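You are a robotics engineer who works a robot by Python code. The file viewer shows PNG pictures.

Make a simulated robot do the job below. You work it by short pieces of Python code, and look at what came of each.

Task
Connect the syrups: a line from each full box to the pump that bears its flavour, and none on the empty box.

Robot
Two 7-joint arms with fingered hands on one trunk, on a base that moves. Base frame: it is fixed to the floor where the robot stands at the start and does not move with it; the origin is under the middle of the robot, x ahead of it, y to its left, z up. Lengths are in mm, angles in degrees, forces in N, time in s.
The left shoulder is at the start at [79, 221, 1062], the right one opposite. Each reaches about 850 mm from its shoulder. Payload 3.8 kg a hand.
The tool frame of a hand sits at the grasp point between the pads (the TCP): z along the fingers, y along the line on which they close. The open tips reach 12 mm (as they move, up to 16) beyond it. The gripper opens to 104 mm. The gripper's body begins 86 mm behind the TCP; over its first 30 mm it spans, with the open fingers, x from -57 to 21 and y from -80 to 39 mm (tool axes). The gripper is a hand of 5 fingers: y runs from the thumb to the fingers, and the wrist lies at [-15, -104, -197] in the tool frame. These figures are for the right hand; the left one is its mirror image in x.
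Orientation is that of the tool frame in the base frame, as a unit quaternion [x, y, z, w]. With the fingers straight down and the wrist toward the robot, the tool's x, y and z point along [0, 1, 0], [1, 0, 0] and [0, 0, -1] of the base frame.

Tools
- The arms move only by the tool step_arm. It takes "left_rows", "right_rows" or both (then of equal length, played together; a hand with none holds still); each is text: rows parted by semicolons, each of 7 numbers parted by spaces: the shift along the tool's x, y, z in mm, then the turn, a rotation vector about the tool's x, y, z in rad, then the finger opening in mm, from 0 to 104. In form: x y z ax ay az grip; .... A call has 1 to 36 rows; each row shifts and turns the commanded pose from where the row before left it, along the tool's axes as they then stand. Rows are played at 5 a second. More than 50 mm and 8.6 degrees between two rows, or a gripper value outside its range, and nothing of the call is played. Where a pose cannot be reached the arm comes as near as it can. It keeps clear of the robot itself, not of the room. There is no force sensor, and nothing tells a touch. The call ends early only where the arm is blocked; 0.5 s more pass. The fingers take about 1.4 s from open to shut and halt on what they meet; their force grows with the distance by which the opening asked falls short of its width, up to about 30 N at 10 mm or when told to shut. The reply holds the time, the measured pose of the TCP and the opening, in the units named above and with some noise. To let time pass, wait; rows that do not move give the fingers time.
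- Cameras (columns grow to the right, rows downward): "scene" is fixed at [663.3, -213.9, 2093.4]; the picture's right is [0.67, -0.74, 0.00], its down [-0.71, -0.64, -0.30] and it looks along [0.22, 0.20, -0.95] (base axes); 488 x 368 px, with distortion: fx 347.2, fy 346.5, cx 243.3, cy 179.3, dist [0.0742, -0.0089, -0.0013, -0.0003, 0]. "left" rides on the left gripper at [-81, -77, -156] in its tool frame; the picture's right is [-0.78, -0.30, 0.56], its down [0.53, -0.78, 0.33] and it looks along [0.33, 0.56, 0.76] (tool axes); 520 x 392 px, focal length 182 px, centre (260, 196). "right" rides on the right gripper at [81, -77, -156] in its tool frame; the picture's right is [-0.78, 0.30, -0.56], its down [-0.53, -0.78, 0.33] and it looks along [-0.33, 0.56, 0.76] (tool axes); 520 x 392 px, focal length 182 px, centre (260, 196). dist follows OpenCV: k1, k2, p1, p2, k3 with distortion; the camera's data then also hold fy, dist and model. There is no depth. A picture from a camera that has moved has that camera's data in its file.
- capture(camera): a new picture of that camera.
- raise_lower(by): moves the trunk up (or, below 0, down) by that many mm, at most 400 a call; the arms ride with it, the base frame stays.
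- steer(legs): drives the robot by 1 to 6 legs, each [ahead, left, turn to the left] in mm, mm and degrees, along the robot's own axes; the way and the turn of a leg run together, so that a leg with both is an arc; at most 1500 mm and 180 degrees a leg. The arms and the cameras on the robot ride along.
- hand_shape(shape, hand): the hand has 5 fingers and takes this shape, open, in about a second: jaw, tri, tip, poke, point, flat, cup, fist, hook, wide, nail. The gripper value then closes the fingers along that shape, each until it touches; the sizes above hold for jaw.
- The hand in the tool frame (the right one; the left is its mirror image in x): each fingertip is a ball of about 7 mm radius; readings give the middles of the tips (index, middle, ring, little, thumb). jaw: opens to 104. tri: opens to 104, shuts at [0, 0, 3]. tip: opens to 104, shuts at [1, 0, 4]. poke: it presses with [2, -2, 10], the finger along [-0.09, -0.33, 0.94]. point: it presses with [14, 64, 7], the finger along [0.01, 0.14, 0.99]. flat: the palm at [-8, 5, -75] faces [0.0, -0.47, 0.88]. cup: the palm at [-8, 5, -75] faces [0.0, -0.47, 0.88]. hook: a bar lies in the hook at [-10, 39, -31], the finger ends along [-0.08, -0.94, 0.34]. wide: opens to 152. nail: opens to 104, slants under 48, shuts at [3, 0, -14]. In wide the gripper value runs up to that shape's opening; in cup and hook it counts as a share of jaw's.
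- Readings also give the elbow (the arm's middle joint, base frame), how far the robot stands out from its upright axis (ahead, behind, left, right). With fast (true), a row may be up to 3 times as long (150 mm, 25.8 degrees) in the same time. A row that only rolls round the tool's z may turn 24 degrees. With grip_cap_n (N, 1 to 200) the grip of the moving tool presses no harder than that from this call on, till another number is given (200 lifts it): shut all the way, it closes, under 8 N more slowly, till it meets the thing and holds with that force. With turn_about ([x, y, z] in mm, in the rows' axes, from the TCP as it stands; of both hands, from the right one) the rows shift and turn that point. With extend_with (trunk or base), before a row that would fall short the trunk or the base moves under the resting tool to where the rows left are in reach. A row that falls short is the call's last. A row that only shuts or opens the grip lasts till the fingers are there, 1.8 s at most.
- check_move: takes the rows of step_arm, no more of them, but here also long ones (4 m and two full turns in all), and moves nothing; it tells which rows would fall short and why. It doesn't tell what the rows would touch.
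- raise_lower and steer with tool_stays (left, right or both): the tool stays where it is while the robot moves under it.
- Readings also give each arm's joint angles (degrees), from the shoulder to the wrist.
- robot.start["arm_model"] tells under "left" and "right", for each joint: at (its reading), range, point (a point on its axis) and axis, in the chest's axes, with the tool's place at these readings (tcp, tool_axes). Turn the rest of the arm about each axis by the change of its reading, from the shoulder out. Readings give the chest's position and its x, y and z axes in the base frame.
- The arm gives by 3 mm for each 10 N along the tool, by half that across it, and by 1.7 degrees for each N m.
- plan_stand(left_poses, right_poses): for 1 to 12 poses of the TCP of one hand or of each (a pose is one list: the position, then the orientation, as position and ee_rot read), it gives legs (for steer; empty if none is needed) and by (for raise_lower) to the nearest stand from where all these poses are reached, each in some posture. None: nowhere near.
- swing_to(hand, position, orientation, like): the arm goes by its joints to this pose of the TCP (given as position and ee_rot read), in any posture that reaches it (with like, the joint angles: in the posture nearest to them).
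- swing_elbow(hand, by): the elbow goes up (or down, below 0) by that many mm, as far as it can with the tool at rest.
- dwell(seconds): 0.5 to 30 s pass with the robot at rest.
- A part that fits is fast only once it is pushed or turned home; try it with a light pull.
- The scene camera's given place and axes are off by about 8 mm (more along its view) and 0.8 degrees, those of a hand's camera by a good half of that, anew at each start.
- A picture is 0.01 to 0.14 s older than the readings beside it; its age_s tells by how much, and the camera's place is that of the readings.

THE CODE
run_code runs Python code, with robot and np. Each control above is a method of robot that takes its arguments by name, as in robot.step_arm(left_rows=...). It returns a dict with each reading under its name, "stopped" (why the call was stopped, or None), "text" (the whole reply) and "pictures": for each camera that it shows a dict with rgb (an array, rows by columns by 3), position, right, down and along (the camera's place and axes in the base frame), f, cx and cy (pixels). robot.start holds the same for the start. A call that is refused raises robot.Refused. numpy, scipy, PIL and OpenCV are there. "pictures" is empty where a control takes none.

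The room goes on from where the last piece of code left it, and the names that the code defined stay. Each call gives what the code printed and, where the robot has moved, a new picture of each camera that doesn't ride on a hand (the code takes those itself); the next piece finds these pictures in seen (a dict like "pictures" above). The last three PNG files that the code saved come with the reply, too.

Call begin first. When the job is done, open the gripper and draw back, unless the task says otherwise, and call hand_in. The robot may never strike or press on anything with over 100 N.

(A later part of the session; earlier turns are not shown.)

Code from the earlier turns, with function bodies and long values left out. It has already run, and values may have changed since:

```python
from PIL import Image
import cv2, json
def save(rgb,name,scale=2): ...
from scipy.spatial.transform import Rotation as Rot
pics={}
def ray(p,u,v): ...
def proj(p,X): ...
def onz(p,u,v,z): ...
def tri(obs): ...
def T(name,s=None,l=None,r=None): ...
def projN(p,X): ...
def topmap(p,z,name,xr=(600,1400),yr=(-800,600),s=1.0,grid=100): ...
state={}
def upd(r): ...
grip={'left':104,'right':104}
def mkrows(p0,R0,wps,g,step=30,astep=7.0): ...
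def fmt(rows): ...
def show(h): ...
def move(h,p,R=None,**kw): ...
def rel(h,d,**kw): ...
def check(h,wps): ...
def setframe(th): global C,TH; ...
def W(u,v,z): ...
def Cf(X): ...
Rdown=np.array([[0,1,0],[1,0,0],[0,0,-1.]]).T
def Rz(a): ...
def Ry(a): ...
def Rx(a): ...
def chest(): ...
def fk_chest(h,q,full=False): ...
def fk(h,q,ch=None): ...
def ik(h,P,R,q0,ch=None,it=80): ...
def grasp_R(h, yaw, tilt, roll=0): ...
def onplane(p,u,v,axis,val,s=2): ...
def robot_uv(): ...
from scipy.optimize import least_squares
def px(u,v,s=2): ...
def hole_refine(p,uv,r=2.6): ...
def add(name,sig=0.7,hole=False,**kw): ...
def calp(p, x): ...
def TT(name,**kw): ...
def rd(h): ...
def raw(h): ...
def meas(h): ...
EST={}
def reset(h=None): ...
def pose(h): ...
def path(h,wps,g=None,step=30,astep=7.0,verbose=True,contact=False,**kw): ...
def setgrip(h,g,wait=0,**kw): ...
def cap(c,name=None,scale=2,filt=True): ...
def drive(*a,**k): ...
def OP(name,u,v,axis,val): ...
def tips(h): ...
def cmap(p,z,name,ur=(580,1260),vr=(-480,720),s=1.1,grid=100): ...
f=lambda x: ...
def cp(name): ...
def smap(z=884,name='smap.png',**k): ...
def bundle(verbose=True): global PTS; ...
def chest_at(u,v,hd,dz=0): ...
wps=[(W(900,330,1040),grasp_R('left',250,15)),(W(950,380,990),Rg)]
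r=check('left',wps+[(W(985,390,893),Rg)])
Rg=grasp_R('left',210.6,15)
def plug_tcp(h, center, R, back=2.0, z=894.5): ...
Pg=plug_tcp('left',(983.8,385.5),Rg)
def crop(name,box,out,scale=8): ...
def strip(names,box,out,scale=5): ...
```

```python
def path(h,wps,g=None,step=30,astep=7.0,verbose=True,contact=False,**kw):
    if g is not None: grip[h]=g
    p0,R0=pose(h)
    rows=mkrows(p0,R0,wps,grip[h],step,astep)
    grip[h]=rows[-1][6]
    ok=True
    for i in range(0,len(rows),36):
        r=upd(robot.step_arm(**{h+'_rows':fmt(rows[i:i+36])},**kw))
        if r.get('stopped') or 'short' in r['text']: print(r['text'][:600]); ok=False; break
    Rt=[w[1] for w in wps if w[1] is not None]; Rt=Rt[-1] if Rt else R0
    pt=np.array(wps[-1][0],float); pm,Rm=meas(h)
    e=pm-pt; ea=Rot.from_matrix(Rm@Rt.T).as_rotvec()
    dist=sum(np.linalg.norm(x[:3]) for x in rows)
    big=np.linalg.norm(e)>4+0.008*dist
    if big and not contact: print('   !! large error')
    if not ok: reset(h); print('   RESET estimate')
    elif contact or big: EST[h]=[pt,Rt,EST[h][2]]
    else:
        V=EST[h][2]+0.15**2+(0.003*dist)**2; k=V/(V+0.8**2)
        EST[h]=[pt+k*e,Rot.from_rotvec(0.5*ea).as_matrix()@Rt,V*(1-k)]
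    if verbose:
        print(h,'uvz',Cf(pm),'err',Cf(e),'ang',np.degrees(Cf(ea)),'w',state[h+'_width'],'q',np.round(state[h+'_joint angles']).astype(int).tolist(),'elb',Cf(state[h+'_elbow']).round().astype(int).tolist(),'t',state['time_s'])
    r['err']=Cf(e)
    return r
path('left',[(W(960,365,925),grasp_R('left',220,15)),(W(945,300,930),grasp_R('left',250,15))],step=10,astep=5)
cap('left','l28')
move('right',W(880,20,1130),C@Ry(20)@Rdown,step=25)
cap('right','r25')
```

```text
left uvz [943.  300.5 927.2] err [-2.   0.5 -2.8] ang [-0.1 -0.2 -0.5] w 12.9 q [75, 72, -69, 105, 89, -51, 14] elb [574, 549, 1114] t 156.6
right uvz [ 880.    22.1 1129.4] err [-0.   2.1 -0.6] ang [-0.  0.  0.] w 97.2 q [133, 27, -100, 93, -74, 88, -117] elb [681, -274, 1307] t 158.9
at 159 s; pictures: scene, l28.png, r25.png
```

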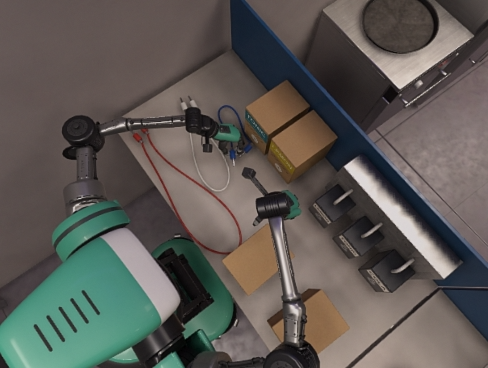

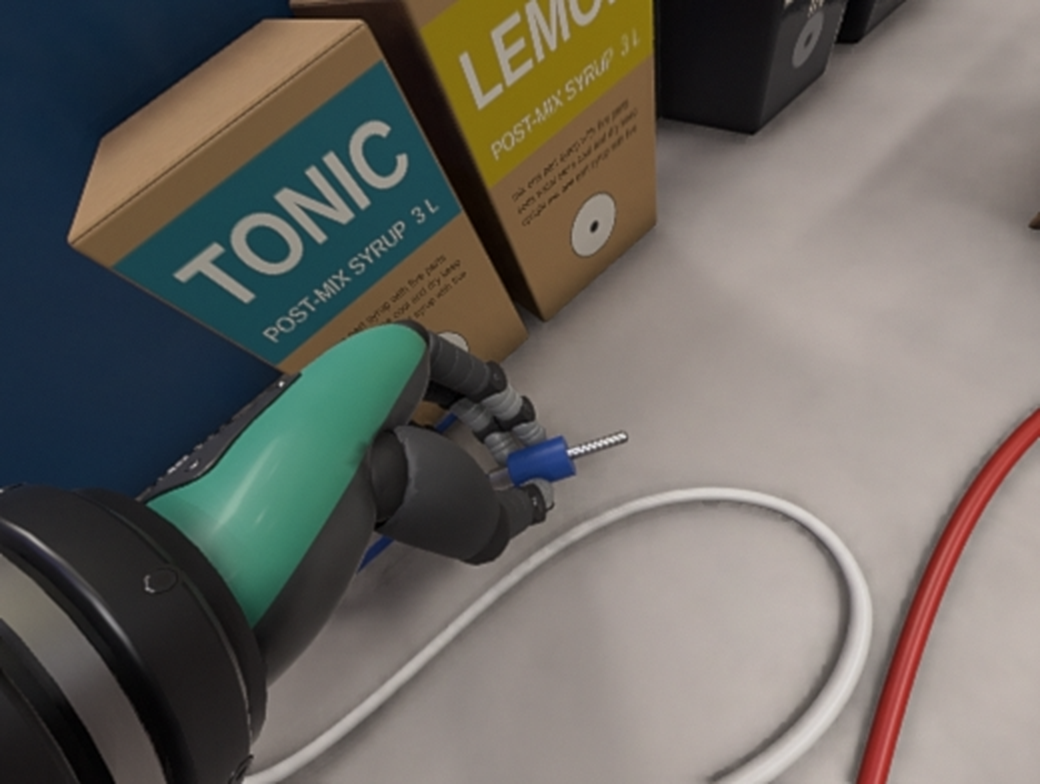

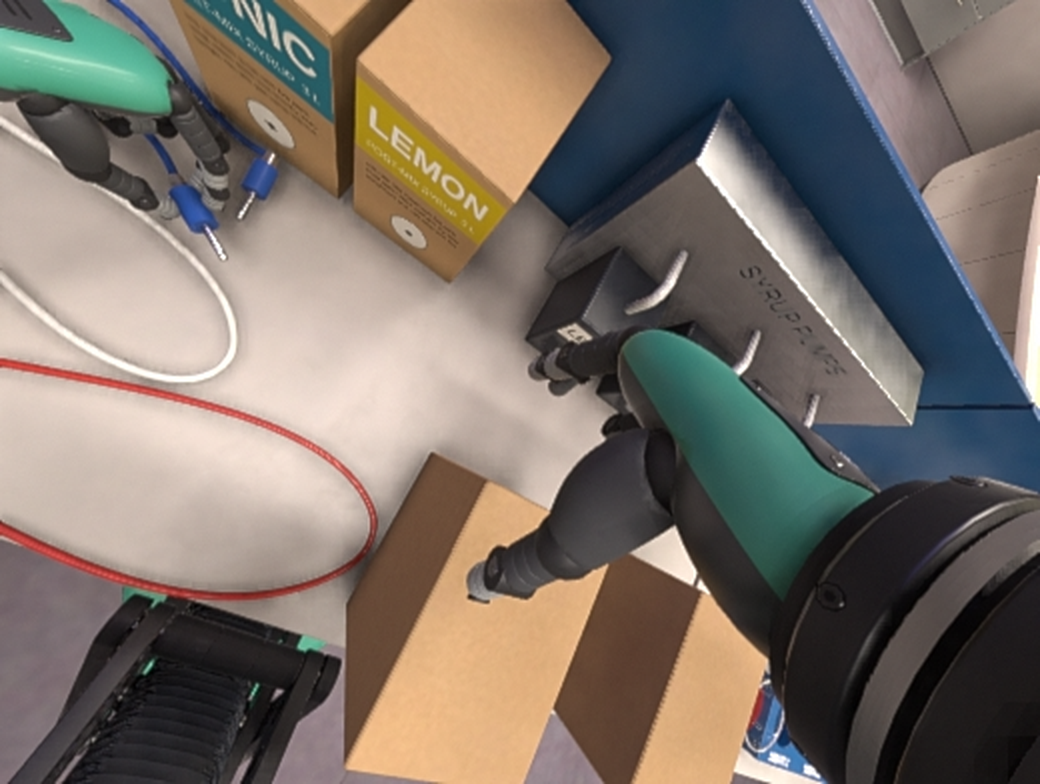

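```python
from scipy.ndimage import map_coordinates, gaussian_filter
PL=dict(rp=3.0,lp=30.0,rb=10.2,lb=30.0,rc=5.5,lc=12.0)
def basis(d):
    a=np.cross(d,[0,0,1.]); a/=np.linalg.norm(a); return a,np.cross(d,a)
def contour(p,S0,d,parts=('pin','body'),dense=False,PLx=None):
    # S0 shoulder centre, d pin direction. returns 3D contour points and tangents
    M=PLx or PL
    o=p['position']; pts=[];tans=[];lab=[]
    w=o-S0; h=w@d; rv=w-h*d; D=np.linalg.norm(rv); e1=rv/D; e2=np.cross(d,e1)
    def sides(r,s0,s1,n,l):
        c=r/D; s=np.sqrt(1-c*c)
        for sg in (1,-1):
            for t in np.linspace(s0,s1,n):
                pts.append(S0+d*t+r*(c*e1+sg*s*e2)); tans.append(d); lab.append(l)
    def circ(r,s,a0,a1,n,l):
        for a in np.radians(np.linspace(a0,a1,n)):
            pts.append(S0+d*s+r*(np.cos(a)*e1+np.sin(a)*e2)); tans.append(-np.sin(a)*e1+np.cos(a)*e2); lab.append(l)
    k=3 if dense else 1
    if 'pin' in parts:
        sides(M['rp'],4,M['lp']-M['rp'],10*k,'pin')
        c=S0+d*(M['lp']-M['rp']); v=(o-c)/np.linalg.norm(o-c); f1=d-(d@v)*v; f1/=np.linalg.norm(f1); f2=np.cross(v,f1)
        for a in np.radians(np.linspace(-60,60,5*k)):
            pts.append(c+M['rp']*(np.cos(a)*f1+np.sin(a)*f2)); tans.append(-np.sin(a)*f1+np.cos(a)*f2); lab.append('tip')
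    if 'body' in parts:
        sides(M['rb'],-M['lb']+1.5,-1.5,12*k,'body')
        for s,vis,l in ((0,h>0,'front'),(-M['lb'],h<-M['lb'],'rear')):
            off=180 if vis else 0
            circ(M['rb'],s,off-80,off-25,4*k,l); circ(M['rb'],s,off+25,off+80,4*k,l)
            if dense: circ(M['rb'],s,0,360,40,l)
    return np.array(pts),np.array(tans),lab
def P2(p,X):
    u,v=projN(p,np.array(X)); return np.stack([u,v],-1)
def dirv(yaw,pitch):
    y,pt=np.radians([yaw,pitch]); return C@np.array([np.cos(y)*np.cos(pt),np.sin(y)*np.cos(pt),np.sin(pt)])
def angs(d):
    c=Cf(d); return np.degrees(np.arctan2(c[1],c[0])),np.degrees(np.arcsin(c[2]/np.linalg.norm(c)))
def edge_find(p,uv,n,rng):
    img=p.setdefault('_sm',np.stack([gaussian_filter(np.sqrt(p['rgb'][...,c].astype(float))*16,0.5) for c in range(3)]))
    t=np.arange(-rng-0.5,rng+0.51,0.125)
    xs=uv[:,0,None]+n[:,0,None]*t; ys=uv[:,1,None]+n[:,1,None]*t
    prof=np.stack([map_coordinates(img[c],[ys,xs],order=3,mode='nearest') for c in range(3)],-1)
    g=prof[:,8:]-prof[:,:-8]; tt=t[4:-4]
    ch=g-g.mean(-1,keepdims=True)
    mag=np.sqrt((g.mean(-1)**2)+4*(ch**2).sum(-1))
    mag2=mag*np.exp(-0.5*(tt/(rng*0.8))**2)
    i=mag2.argmax(1); return tt[i],mag[np.arange(len(i)),i]
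def fit_plug(views,x0,prior=None,pinw=0.35,dims=False,verbose=True):
    # x: shoulder uvz, yaw, pitch (counter frame); views: calibrated pictures
    x=np.array(list(x0)+[PL['rb'],PL['lb'],PL['lp']],float); xi=x.copy()
    sig=np.array(list(prior or [10,10,10,15,15])+([2,2,2] if dims else [.01,.01,.01]))
    def model(x): return W(*x[:3]),dirv(x[3],x[4]),dict(PL,rb=x[5],lb=x[6],lp=x[7])
    for rng in (3,2.5,2,1.5,1.2,1.2):
        S0,d,M=model(x); data=[]
        for p in views:
            pts,tans,lab=contour(p,S0,d,PLx=M); uv=P2(p,pts); t=P2(p,pts+tans*0.1)-uv; t/=np.linalg.norm(t,axis=1)[:,None]; n=np.stack([-t[:,1],t[:,0]],1)
            off,mag=edge_find(p,uv,n,rng)
            w=np.clip(mag/25,0,1)*np.array([pinw if l=='pin' else 1 for l in lab])
            data.append((uv+n*off[:,None],n,w))
        def res(x):
            S0,d,M=model(x); r=[]
            for p,(tg,n,w) in zip(views,data):
                pts,_,_=contour(p,S0,d,PLx=M); r.append(((P2(p,pts)-tg)*n).sum(1)*w/0.35)
            return np.r_[np.concatenate(r),(x-xi)/sig]
        s=least_squares(res,x,loss='cauchy'); x=s.x
    sd=np.sqrt(np.diag(np.linalg.inv(s.jac.T@s.jac)))
    if verbose:
        with np.printoptions(precision=2): print('plug',x if dims else x[:5],'sd',sd[:8 if dims else 5],'tip',x[:3]+Cf(dirv(x[3],x[4]))*PL['lp'])
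    return x[:5]
def overlay(views,x,out,half=45,scale=6,ports=(),extra=()):
    ims=[]
    for p in views:
        if x is not None:
            S0,d=W(*x[:3]),dirv(x[3],x[4]); c=P2(p,S0+d*5)
        else: c=P2(p,W(*ports[0]))
        x0,y0=int(c[0])-half,int(c[1])-half
        im=Image.fromarray(p['rgb'].astype(np.uint8)).crop((x0,y0,x0+2*half,y0+2*half)).resize((2*half*scale,)*2,Image.BICUBIC)
        a=np.array(im).astype(float); a=(255*(a/255)**0.75).astype(np.uint8)
        def dot(uv,col,r=1):
            cv2.circle(a,(int(round(((uv[0]-x0+0.5)*scale-0.5)*16)),int(round(((uv[1]-y0+0.5)*scale-0.5)*16))),int(r*16),col,-1,cv2.LINE_AA,4)
        if x is not None:
            for uv in P2(p,contour(p,S0,d,dense=False)[0]): dot(uv,(0,255,0))
        for pt in ports:
            pt=np.array(pt,float); yw=np.radians(pt[3]) if len(pt)>3 else 0
            for r_,n_ in ((3.5,10),(12.5,16),(20,20)):
                for t in np.linspace(0,2*np.pi,n_,endpoint=False): dot(P2(p,W(*(pt[:3]+r_*np.array([-np.sin(yw)*np.cos(t),np.cos(yw)*np.cos(t),np.sin(t)])))),(255,0,255))
        for X in extra: dot(P2(p,W(*X)),(255,255,0),2)
        ims.append(a)
    Image.fromarray(np.concatenate(ims,1)).save(out)
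tip=TT('tip',l28=(626,436),r25=(224,259)); sh=TT('sh',l28=(568,455),r25=(205,227))
x0=[*sh,*angs(W(*(tip-sh)))]; print(x0)
V=[cp('l28'),cp('r25')]
x=fit_plug(V,x0,dims=True)
overlay(V,x,'ov.png',half=40,scale=8)
def inhand(h,x,tool=None):
    p,R=tool or pose(h); return R.T@(W(*x[:3])-p),R.T@dirv(x[3],x[4])
with np.printoptions(precision=2): print(inhand('left',x),angs(pose('left')[1]@np.array([-np.cos(.262),0,np.sin(.262)])))
```

```text
tip uvz [918.1 254.6 929.9] [0.3, 0.3]
sh uvz [932.6 280.3 926.1] [0.2, 0.2]
[np.float64(932.5754843683795), np.float64(280.3057286398505), np.float64(926.0662332146843), np.float64(-119.45558555429834), np.float64(7.411585595393622)]
plug [ 932.37  280.77  927.84 -119.63    4.17    9.52   28.54   29.4 ] sd [0.13 0.15 0.29 0.34 0.85 0.08 0.23 0.31] tip [917.58 254.77 930.02]
(array([-21.38,  -4.07,   6.4 ]), array([-0.97, -0.16,  0.18])) (np.float64(-110.2263529271792), np.float64(0.007927085194058301))
at 159 s; pictures: ov.png
```

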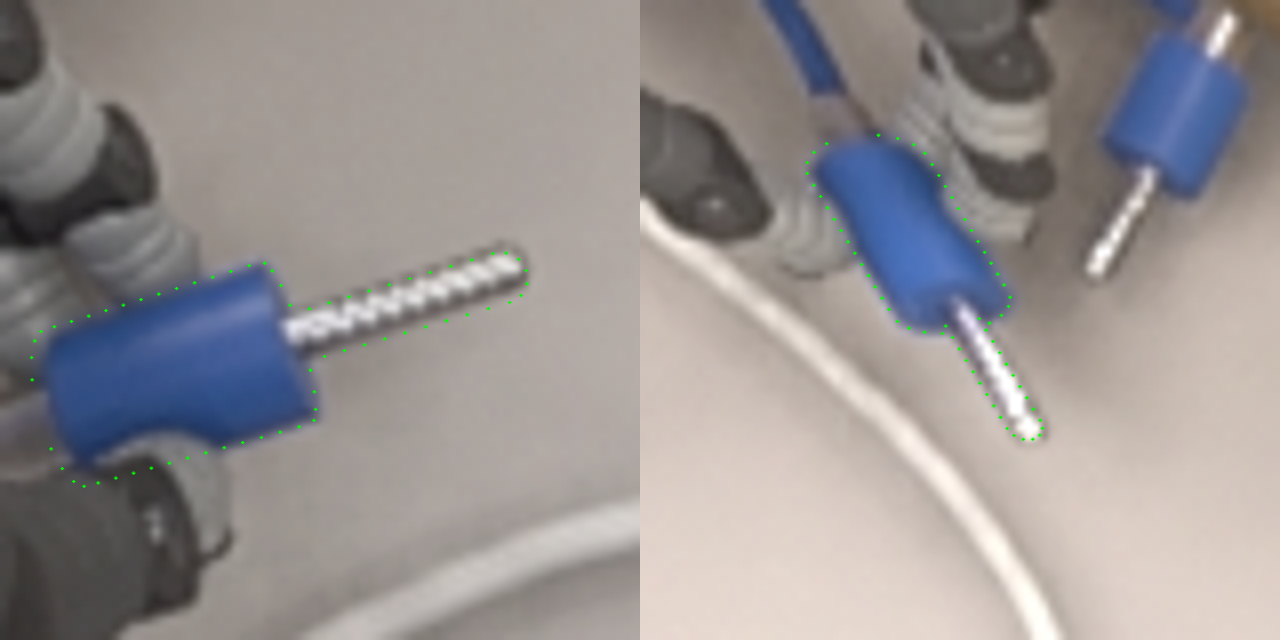

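```python
PL.update(rb=9.5,lb=28.5,lp=29.7)
IH={'left':inhand('left',x)}
def hand_for(h,S,yaw=0,pitch=0,roll=15,tilt=15):
    # tool pose that puts the plug's shoulder at S (counter frame) with the given pin direction
    s,d=IH[h]; R0=grasp_R(h,yaw,tilt,roll); a=R0@d; b=dirv(yaw,pitch)
    ax=np.cross(a,b); n=np.linalg.norm(ax)
    R=Rot.from_rotvec(ax/max(n,1e-9)*np.arcsin(n)).as_matrix()@R0
    return W(*S)-R@s,R
for st in [(410,55,0),(420,-100,0),(420,-200,0),(420,-280,0),(420,-200,15)]:
    ch=chest_at(*st)
    for S_ in [(985,-61,926),(1040,-61,926)]:
        P,R=hand_for('left',S_)
        q,ep,ea,el=ik('left',P,R,[100,30,-98,109,55,-102,142],ch); print(st,Cf(P),q.round(),round(ep,1),round(ea,1),Cf(el))
P,R=hand_for('left',(1040,-61,926)); print('cam',Cf(P+R@[-81,-77,-156]),'wrist',Cf(P+R@[15,-104,-197]))
```

```text
(410, 55, 0) [962.4 -60.  928.1] [  97.  -22.  -91.   28.   73. -106.  154.] 39.8 3.7 [ 716.8  142.9 1146.7]
(410, 55, 0) [1017.4  -60.   928.1] [  96.  -19.  -86.   19.   65. -104.  148.] 104.3 8.6 [ 723.3  156.3 1146.4]
(420, -100, 0) [962.4 -60.  928.1] [ 109.   11. -107.   77.   91.  -98.  166.] 0.0 0.0 [ 754.6  153.7 1200.7]
(420, -100, 0) [1017.4  -60.   928.1] [ 102.    5. -101.   58.   83. -101.  155.] 0.0 0.0 [ 759.5  120.1 1170.9]
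(420, -200, 0) [962.4 -60.  928.1] [ 108.   29. -105.   89.   84.  -99.  162.] 0.0 0.0 [ 733.   140.5 1192.2]
(420, -200, 0) [1017.4  -60.   928.1] [ 104.   22. -101.   72.   80.  -99.  152.] 0.0 0.0 [ 747.1  107.  1176. ]
(420, -280, 0) [962.4 -60.  928.1] [ 105.   42. -101.   94.   78. -100.  154.] 0.0 0.0 [ 702.2  117.1 1176.9]
(420, -280, 0) [1017.4  -60.   928.1] [103.  34. -99.  78.  76. -99. 146.] 0.0 0.0 [ 724.8   82.3 1169.2]
(420, -200, 15) [962.4 -60.  928.1] [ 105.    5. -102.   70.   82.  -98.  151.] 0.0 0.0 [ 689.4  103.4 1181.1]
(420, -200, 15) [1017.4  -60.   928.1] [ 98.  -6. -94.  45.  72. -99. 138.] 0.0 0.0 [ 700.    47.6 1153.1]
cam [1079.7  -83.  1108.2] wrist [ 983.5 -119.2 1140.7]
at 159 s; pictures: none, as the robot has not moved
```

```python
move('right',W(820,-190,1140),C@Ry(20)@Rdown,step=30)
wps=[(W(940,230,932),grasp_R('left',280,15)),(W(945,160,932),grasp_R('left',305,15,5)),(W(960,100,932),grasp_R('left',325,15,10))]
r=check('left',wps)
if 'every row' in r['text']:
    path('left',wps,step=10,astep=5)
    cap('left','l29'); smap()
```

```text
right uvz [ 820.3 -190.  1139.7] err [ 0.3  0.  -0.3] ang [ 0.2 -0.1  0.1] w 97.2 q [140, 66, -101, 112, -76, 97, -134] elb [565, -418, 1246] t 162.9
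every row is in reach
left fingertips at the last pose, as now bent (base frame): [[976.0, -80.0, 928.0], [963.0, -68.0, 925.0], [937.0, -47.0, 989.0], [927.0, -39.0, 990.0], [950.0, -93.0, 933.0]]
left uvz [958.5 100.8 930. ] err [-1.5  0.8 -2. ] ang [0.  0.  0.2] w 12.2 q [82, 26, -75, 99, 46, -104, 125] elb [727, 378, 1084] t 168.0
at 169 s; pictures: scene, l29.png, smap.png
```

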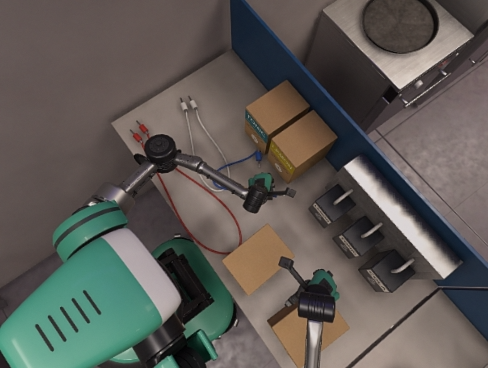

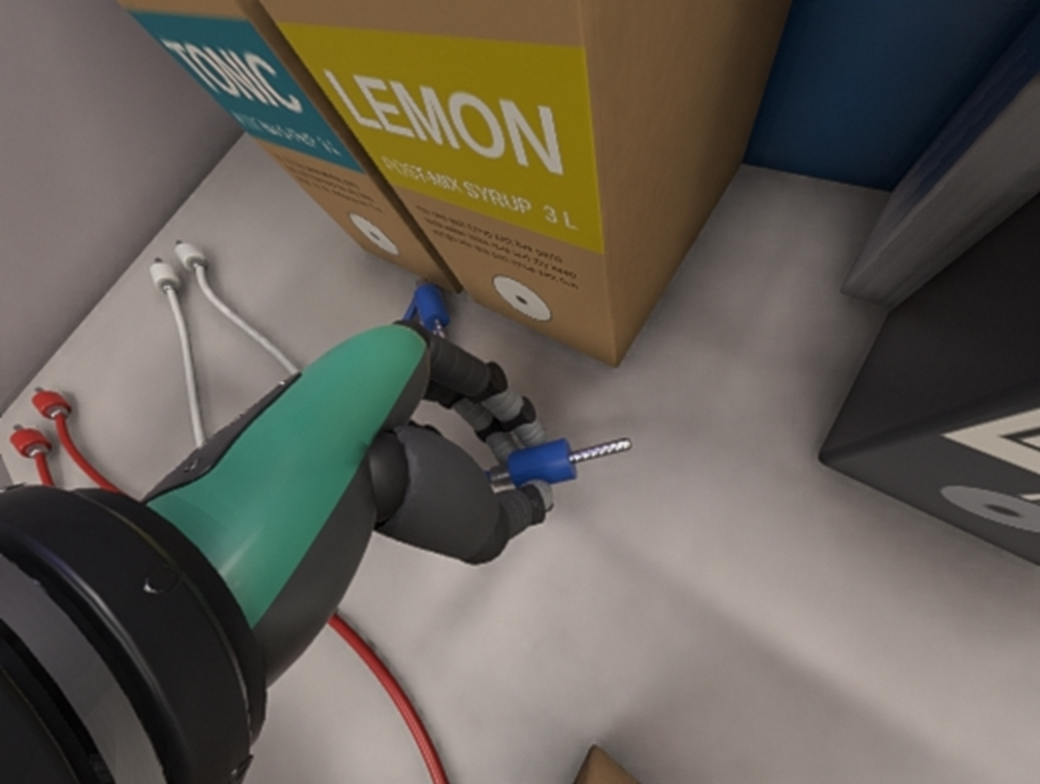

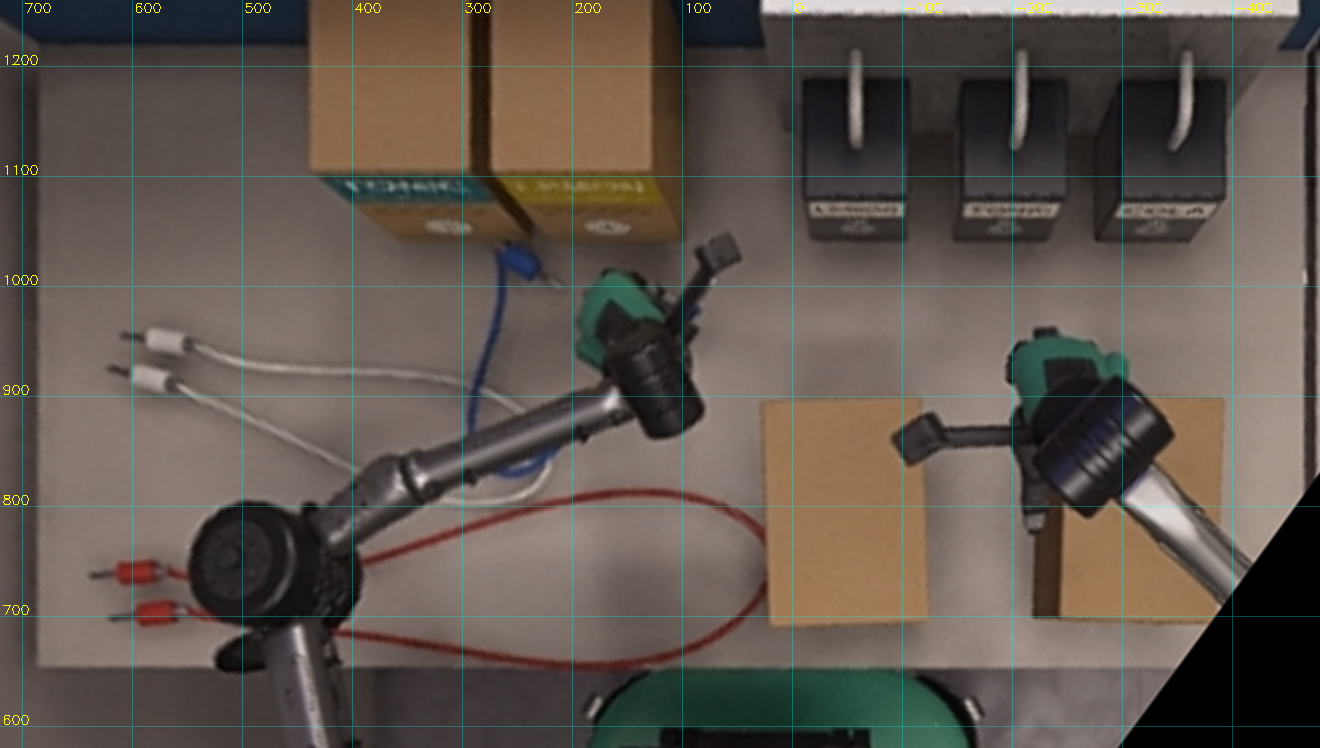

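```python
drive(420,-190,0,tool_stays='left')
print(Cf(pose('left')[0]),Cf(pose('right')[0]),state['left_joint angles'],Cf(state['left_elbow']))
P,R=hand_for('left',(980,-60.8,928))
wps=[(W(962,20,932),grasp_R('left',350,13,12)),(P,R)]
r=check('left',wps+[hand_for('left',(1045,-60.8,926))])
if 'every row' in r['text']:
    path('left',wps,step=10,astep=5)
    cap('left','l30'); smap()
```

```text
robot [ 417.2 -183.6   -0.3] out [573.0, 365.0, 549.0, 546.0]
[959.6 104.3 930.4] [ 830.7 -431.6 1138.3] [75.4, 65.5, -67.1, 111.5, 53.2, -87.3, 104.7] [ 607.8  293.3 1103.6]
every row is in reach
left fingertips at the last pose, as now bent (base frame): [[1001.0, -240.0, 923.0], [984.0, -241.0, 922.0], [959.0, -238.0, 990.0], [946.0, -239.0, 992.0], [992.0, -267.0, 931.0]]
left uvz [958.8 -60.8 930.6] err [ 1.4 -1.   0.5] ang [-0.2 -0.3 -0. ] w 12.5 q [89, 29, -80, 90, 67, -114, 160] elb [738, 149, 1117] t 180.8
at 181 s; pictures: scene, l30.png, smap.png
```

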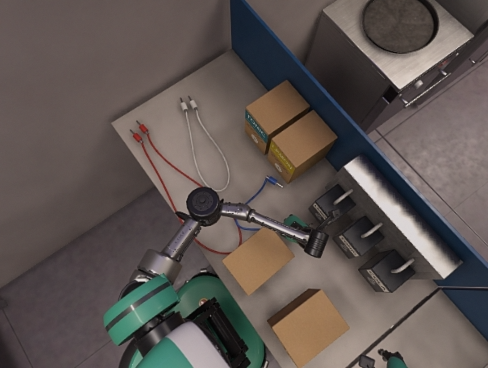

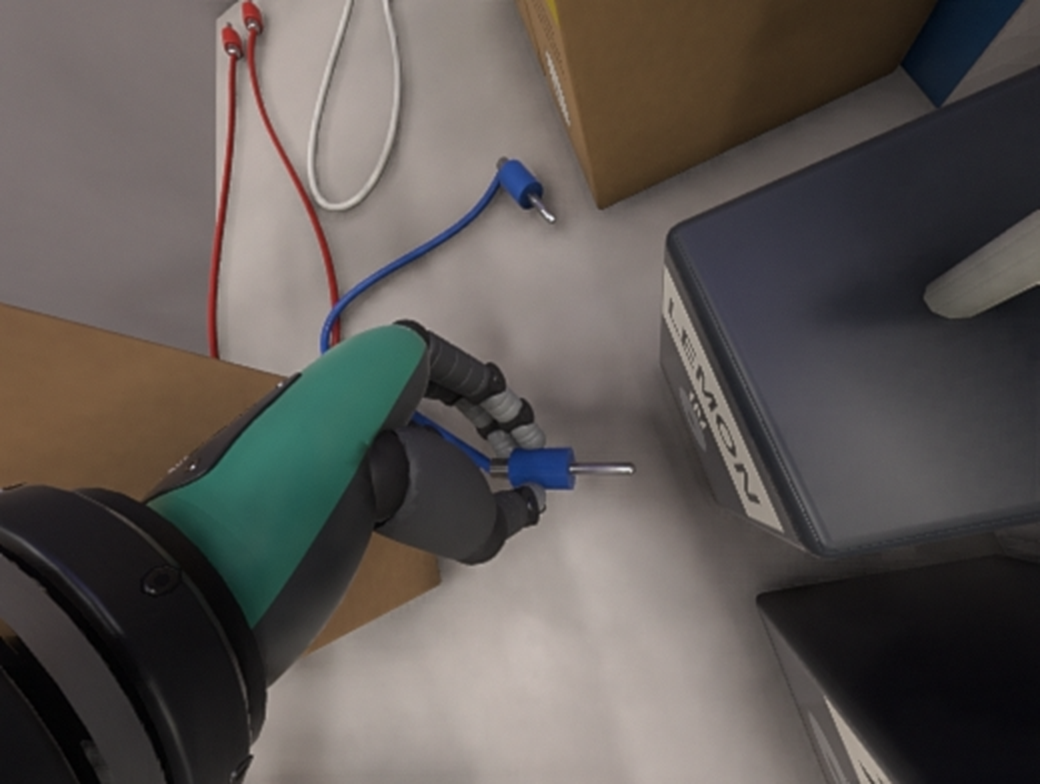

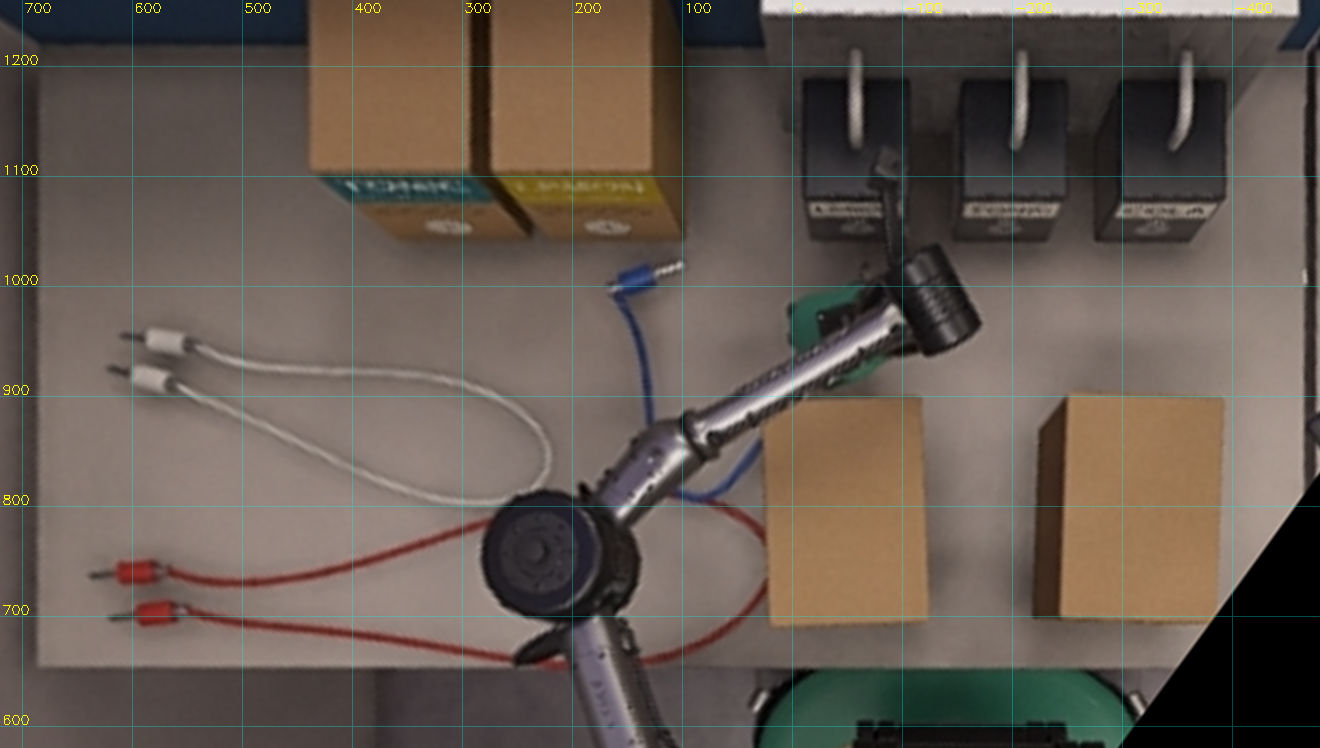

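```python
Rp=grasp_R('left',15,12,0)
wps=[(W(960,-25,925),grasp_R('left',15,12,8)),(W(960,-25,896),Rp)]
r=check('left',wps)
if 'every row' not in r['text']:
    Rp=grasp_R('left',5,15,8); wps=[(W(960,-25,925),Rp),(W(960,-25,897),Rp)]; r=check('left',wps)
if 'every row' in r['text']:
    path('left',wps,step=8,astep=4)
    cap('left','l31')
    setgrip('left',36,wait=2)
    rel('left',(0,0,60),step=12)
    cap('left','l32')
```

```text
every row is in reach
left fingertips at the last pose, as now bent (base frame): [[947.0, -195.0, 895.0], [931.0, -192.0, 891.0], [900.0, -210.0, 956.0], [887.0, -213.0, 958.0], [939.0, -218.0, 894.0]]
left uvz [959.6 -23.6 896.2] err [-0.4  1.4  0.2] ang [ 0.  -0.1  0.3] w 0.1 q [101, 24, -104, 84, 74, -111, 168] elb [749, 126, 1158] t 185.6
left width 34.2 tips [[-7.8, 25.0, 4.2], [9.0, 25.5, 3.6], [25.0, -6.9, -55.7], [36.6, -8.6, -62.1], [-0.6, -24.5, 3.1]]
left uvz [960.9 -24.6 956.8] err [ 1.  -0.2  0.7] ang [-0.1 -0.1  0. ] w 34.3 q [112, 22, -110, 85, 84, -111, 167] elb [744, 123, 1211] t 189.3
at 189 s; pictures: scene, l31.png, l32.png
```

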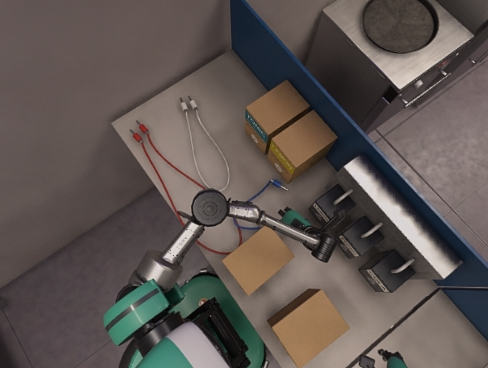

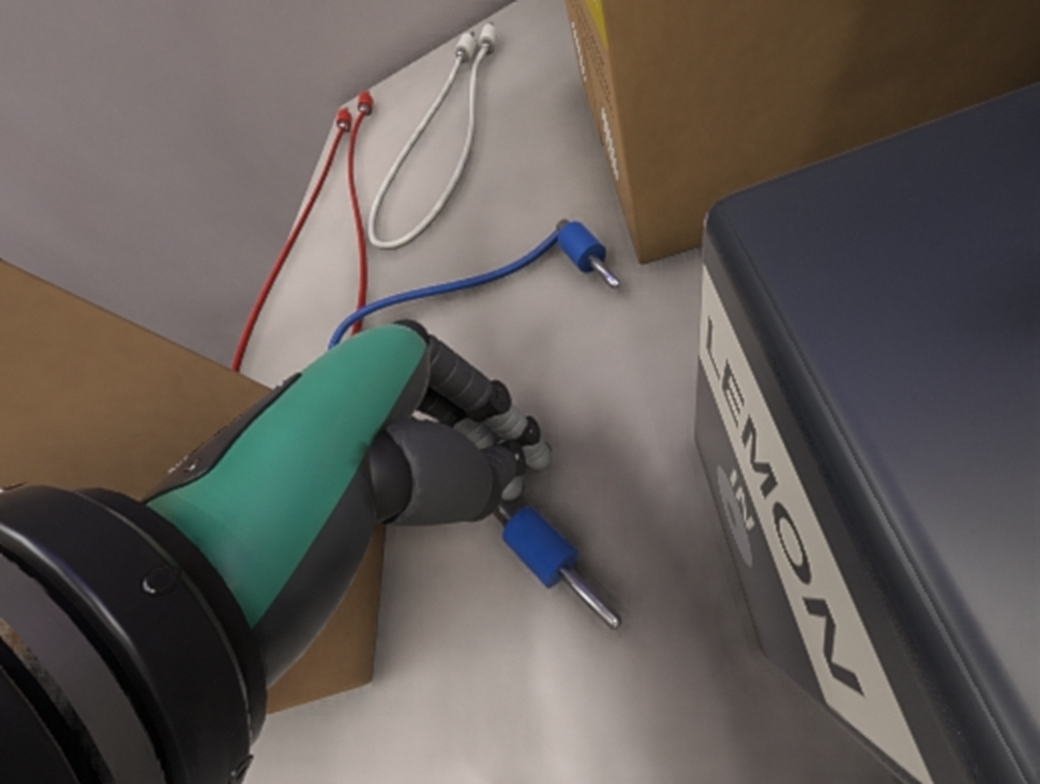

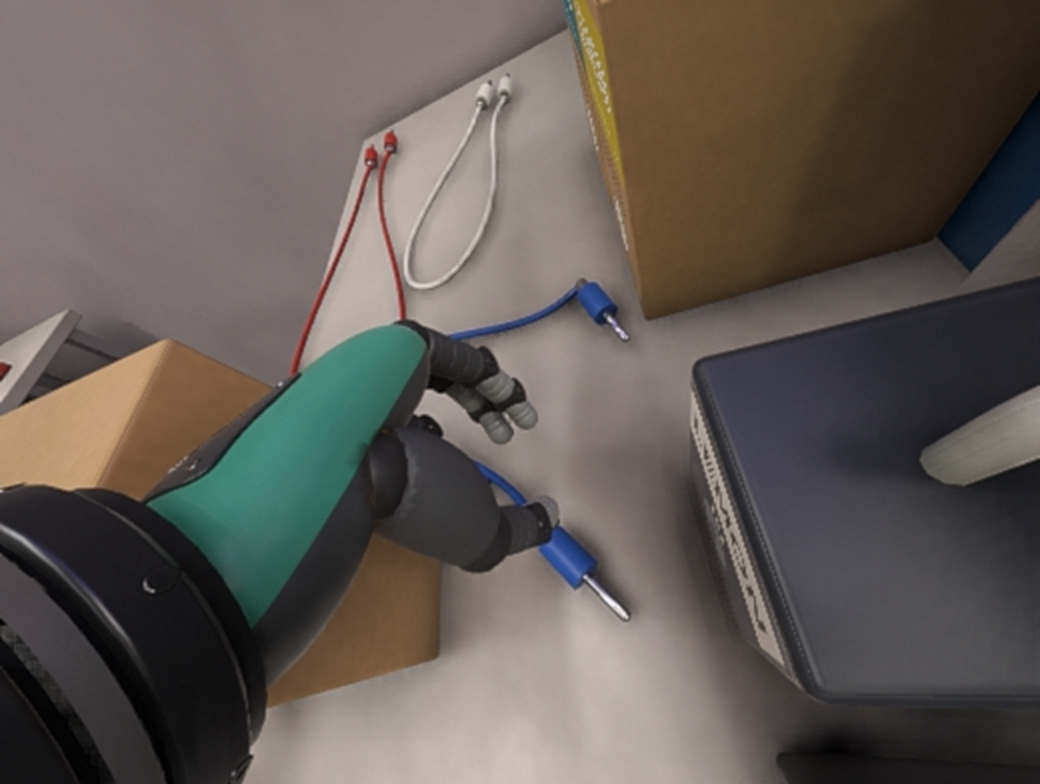

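```python
def plug_on_table(name,tip,sh,z=890.6,out='ov.png'):
    t=OP(name,*tip,2,z); s=OP(name,*sh,2,z)
    x0=[s[0],s[1],z,angs(W(*(t-s)))[0],0]
    x=fit_plug([cp(name)],x0,prior=[6,6,0.2,10,1.0])
    d=Cf(dirv(x[3],0)); c=x[:3]-d*PL['lb']/2
    print('centre',c,'yaw',round(x[3],1))
    if out: overlay([cp(name)],x,out,half=45,scale=6)
    return c,x[3],x
c1,y1,_=plug_on_table('l32',(629,619),(585,577))
c2,y2,_=plug_on_table('l32',(627,341),(606,315),out='ov2.png')
path('left',[(W(940,20,1020),grasp_R('left',-15,15,0)),(W(900,130,1060),grasp_R('left',-70,15,0))],step=25)
drive(420,10,0)
print(Cf(pose('left')[0]),Cf(pose('right')[0]),state['left_joint angles'],Cf(state['left_elbow']))
```

```text
plug [969.61 -74.35 890.61 -47.17   0.32] sd [0.14 0.13 0.2  0.42 1.02] tip [989.8  -96.13 890.78]
centre [959.9 -63.9 890.6] yaw -47.2
plug [1012.    106.51  890.62  -69.4    -0.  ] sd [0.16 0.32 0.2  0.53 0.71] tip [1022.45   78.71  890.62]
centre [1007.   119.8  890.6] yaw -69.4
left uvz [ 900.6  129.7 1059.5] err [ 0.6 -0.3 -0.5] ang [-0.   0.  -0.4] w 34.3 q [133, 88, -109, 124, 76, -71, 64] elb [508, 328, 1170] t 194.3
robot [418.5   8.   -0.7] out [534.0, 365.0, 578.0, 547.0]
[ 905.1  316.  1059.9] [ 832.  -243.6 1139.4] [132.9, 87.5, -109.3, 123.9, 75.6, -71.3, 64.0] [ 515.6  514.6 1169.9]
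at 198 s; pictures: scene, ov.png, ov2.png
```

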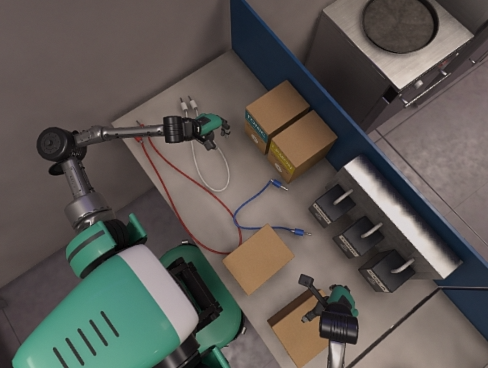

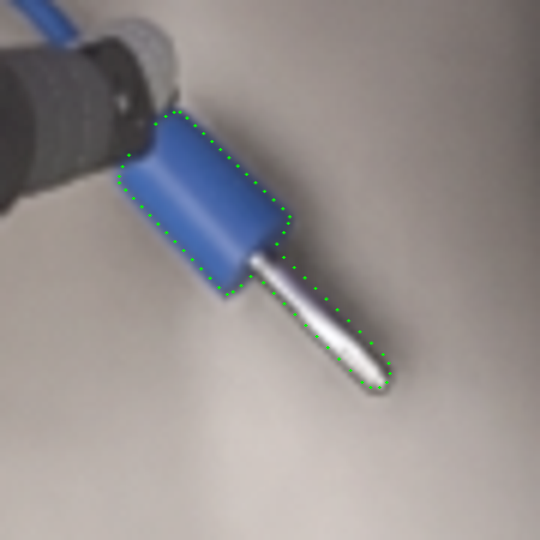

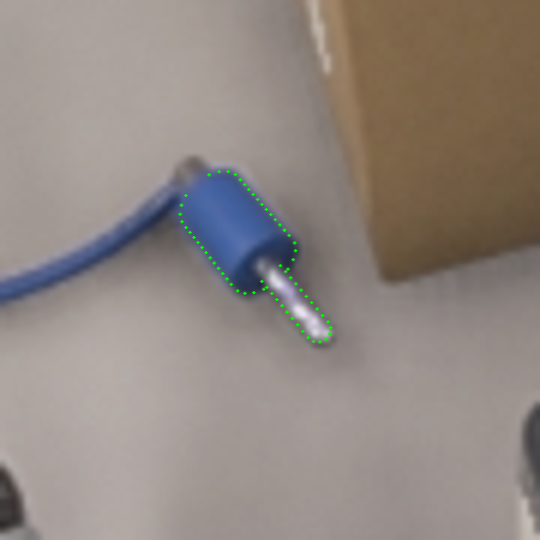

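```python
Rg=grasp_R('right',y1,15)
Pg=plug_tcp('right',c1,Rg,back=0,z=894)
wps=[(W(900,-130,1140),grasp_R('right',30,15,0)),(Pg+[0,0,215],Rg),(Pg+[0,0,90],Rg),(Pg+[0,0,26],Rg)]
r=check('right',wps+[(Pg,Rg)])
if 'every row' in r['text']:
    path('right',wps[:3],g=36,step=25)
    cap('right','r26')
    path('right',wps[3:],step=12)
    cap('right','r27')
    print(tips('right'))
```

```text
right hand would fall short: row 6 (row 6: joint 3, 6 at its end (1 is at the shoulder); short by 7.0 mm and 5.0 degrees; another posture of the arm reaches the last pose; with extend_with the robot looks for a place from which the rows are in reach)
right fingertips at the last pose, as now bent (base frame): [[886.0, -282.0, 893.0], [877.0, -267.0, 888.0], [916.0, -206.0, 941.0], [911.0, -194.0, 944.0], [981.0, -212.0, 893.0]]
at 200 s; pictures: scene
```

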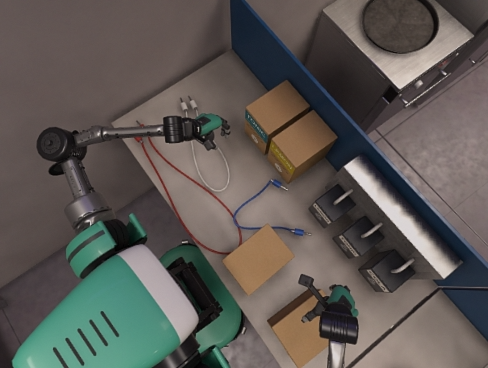

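```python
for P,R in [(W(950,-64,1100),grasp_R('right',0,15,0)),(W(965,-64,1000),grasp_R('right',-20,15,0)),(Pg+[0,0,60],Rg),(Pg,Rg),(W(1024,-61,926),grasp_R('right',0,15,15))]:
    q,ep,ea,el=ik('right',P,R,[134,-1,-117,72,-68,110,-36]); print(Cf(P),q.round(),round(ep,1),round(ea,1),Cf(el))
wps=[(W(880,-130,1140),grasp_R('right',30,15,0)),(W(960,-64,1090),grasp_R('right',0,15,10)),(W(972,-64,990),grasp_R('right',-20,15,5)),(Pg+[0,0,60],Rg),(Pg+[0,0,26],Rg)]
r=check('right',wps+[(Pg,Rg)])
```

```text
[ 950.  -64. 1100.] [ 137.    8. -117.   83.  -78.  105.  -26.] 0.0 0.0 [ 703.8 -231.3 1330.7]
[ 965.  -64. 1000.] [ 122.    1. -120.   69.  -77.  107.   -9.] 0.0 0.0 [ 741.4 -195.7 1261.9]
[959.5 -63.4 954. ] [ 110.   -6. -120.   49.  -69.  114.    8.] 0.7 0.2 [ 752.6 -161.6 1205. ]
[959.5 -63.4 894. ] [ 101.   -6. -117.   46.  -78.  112.    9.] 0.0 0.0 [ 756.4 -160.2 1161.7]
[1024.  -61.  926.] [ 108.   13. -109.   73.  -98.   90.  -25.] 0.0 0.0 [ 755.3 -259.4 1198.1]
every row is in reach
right fingertips at the last pose, as now bent (base frame): [[886.0, -282.0, 893.0], [877.0, -267.0, 888.0], [916.0, -206.0, 941.0], [911.0, -194.0, 944.0], [981.0, -212.0, 893.0]]
at 202 s; pictures: scene
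```

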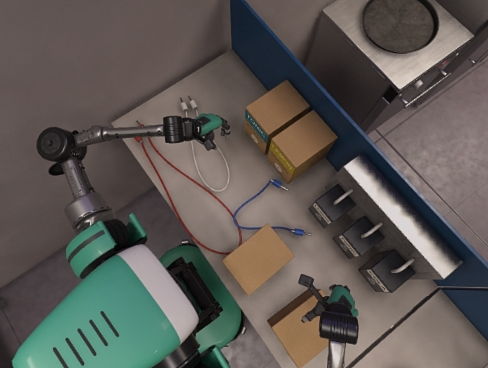

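```python
path('right',wps[:2],g=36,step=25)
path('right',wps[2:4],step=15)
cap('right','r26')
if Cf(state['right_elbow'])[2]>1180:
    path('right',wps[4:],step=12)
    cap('right','r27')
print(tips('right'))
```

```text
right uvz [ 958.4  -66.7 1090. ] err [-1.6 -2.7 -0. ] ang [ 0.  -0.2  0. ] w 35.1 q [132, 15, -111, 85, -81, 102, -24] elb [712, -268, 1312] t 207.2
right uvz [958.6 -63.5 953.9] err [-0.8 -0.1 -0.1] ang [ 0.2  0.1 -0.1] w 35.1 q [110, -5, -117, 49, -72, 116, 9] elb [755, -165, 1200] t 210.0
right uvz [958.8 -60.9 918.8] err [-0.7  2.5 -1.2] ang [0.2 0.1 0.1] w 35.1 q [103, -6, -115, 46, -78, 114, 9] elb [755, -163, 1178] t 211.0
[[947.5 -86.4 917.4]
 [936.1 -73.3 912.6]
 [938.6 -29.6 966.5]
 [930.9 -18.1 969.9]
 [979.2 -45.2 916.7]]
at 211 s; pictures: scene, r26.png, r27.png
```

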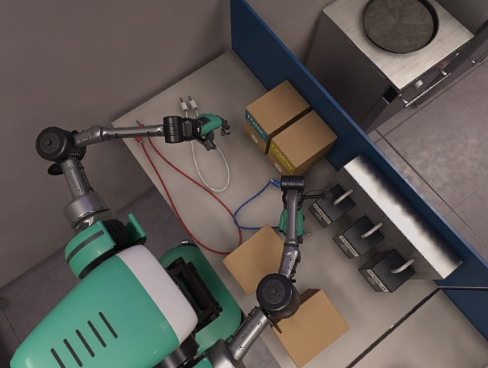

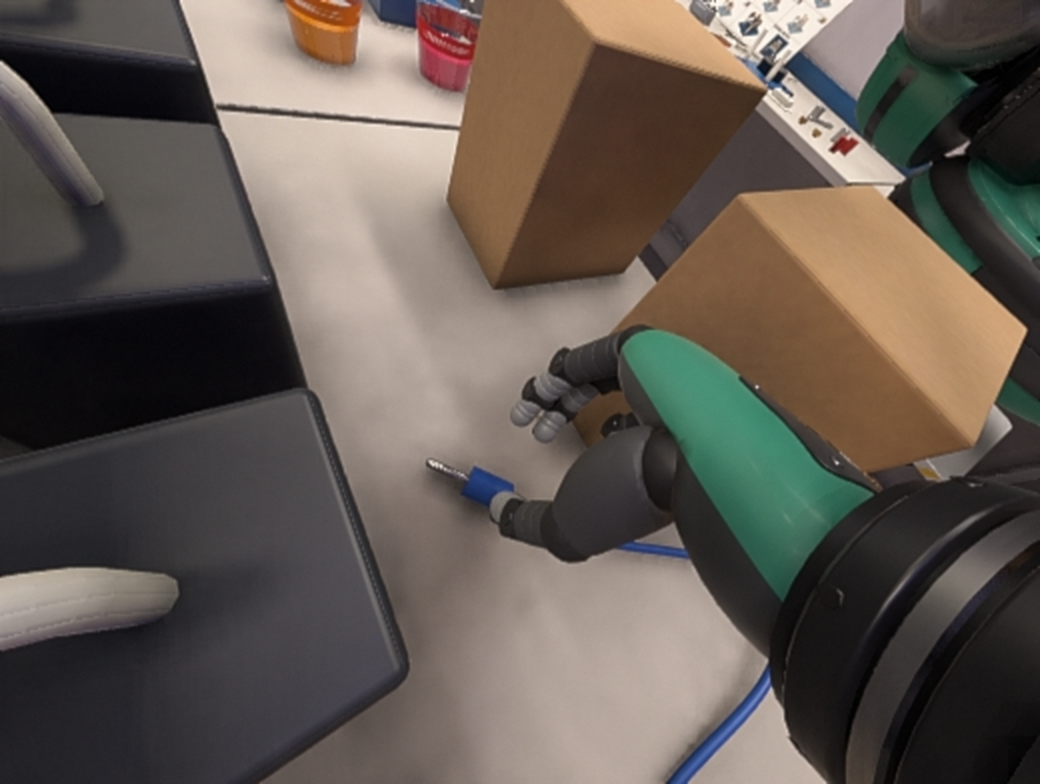

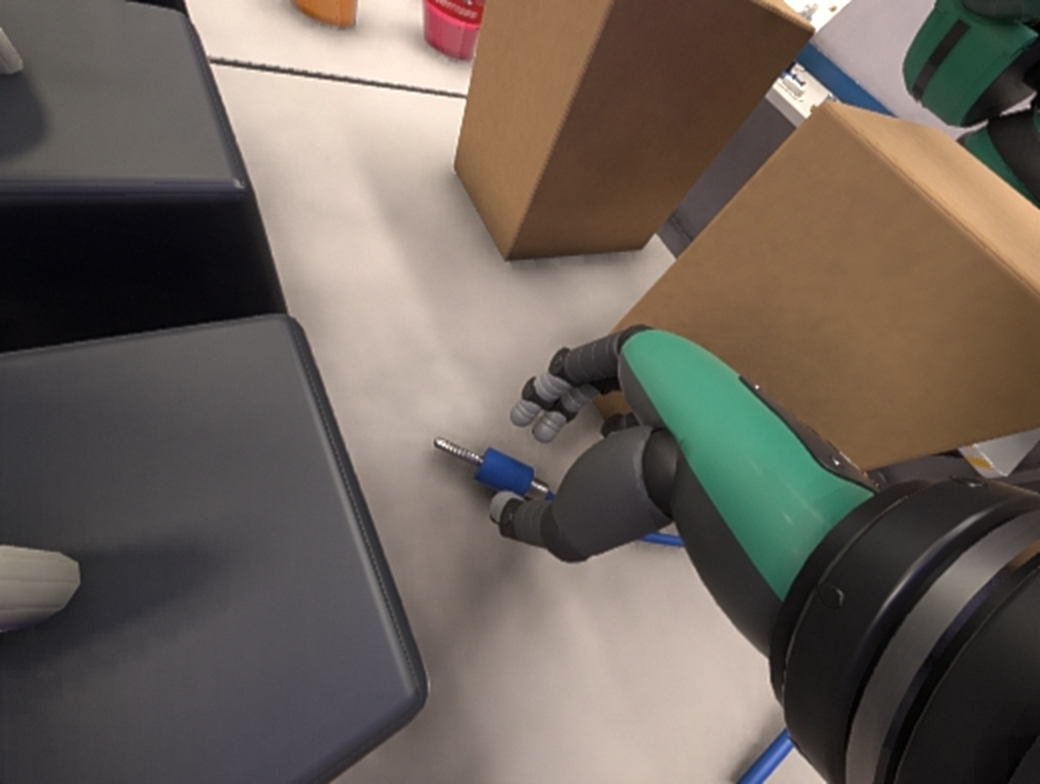

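```python
c1b,y1b,_=plug_on_table('r26',(426,462),(467,479),out=None)
c1,y1,x=plug_on_table('r27',(434,441),(482,463),out=None)
def tipsin(name,h):
    p,R=pics[name]['tool']; return [Cf(p+R@np.array(t)) for t in np.array(state[h+'_fingertips'])[[0,1,4]]]
overlay([cp('r27')],x,'ov.png',half=50,scale=8,extra=tipsin('r27','right'))
Rg=grasp_R('right',y1,15)
Pg=plug_tcp('right',c1,Rg,back=0,z=894)
move('right',Pg+[0,0,6],Rg,step=7)
cap('right','r28')
c1c,y1c,x=plug_on_table('r28',*[tuple((P2(cp('r28'),W(*(x[:3]+Cf(dirv(x[3],0))*k)))+0.5)*2-0.5) for k in (30,0)],out=None)
overlay([cp('r28')],x,'ov2.png',half=50,scale=8,extra=tipsin('r28','right'))
print(tips('right'))
```

```text
plug [970.27 -73.46 890.6  -47.23  -0.44] sd [0.16 0.17 0.2  0.64 1.2 ] tip [990.44 -95.26 890.37]
centre [960.6 -63.  890.6] yaw -47.2
plug [970.53 -76.02 890.59 -46.16   0.22] sd [0.17 0.13 0.2  0.56 0.95] tip [991.1  -97.45 890.7 ]
centre [960.7 -65.7 890.6] yaw -46.2
right uvz [961.4 -64.3 900.9] err [1.2 0.9 0.9] ang [-0.3 -0.2 -0.2] w 35.1 q [100, -5, -112, 47, -82, 114, 9] elb [757, -166, 1158] t 212.0
plug [969.84 -73.34 890.58 -47.01  -0.23] sd [0.16 0.12 0.2  0.51 0.93] tip [990.1  -95.07 890.47]
centre [960.1 -62.9 890.6] yaw -47.0
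[[949.2 -89.  898.2]
 [937.6 -76.2 893.3]
 [939.3 -32.2 947. ]
 [931.5 -20.8 950.4]
 [980.2 -47.4 897.4]]
at 212 s; pictures: scene, ov.png, r28.png, ov2.png
```

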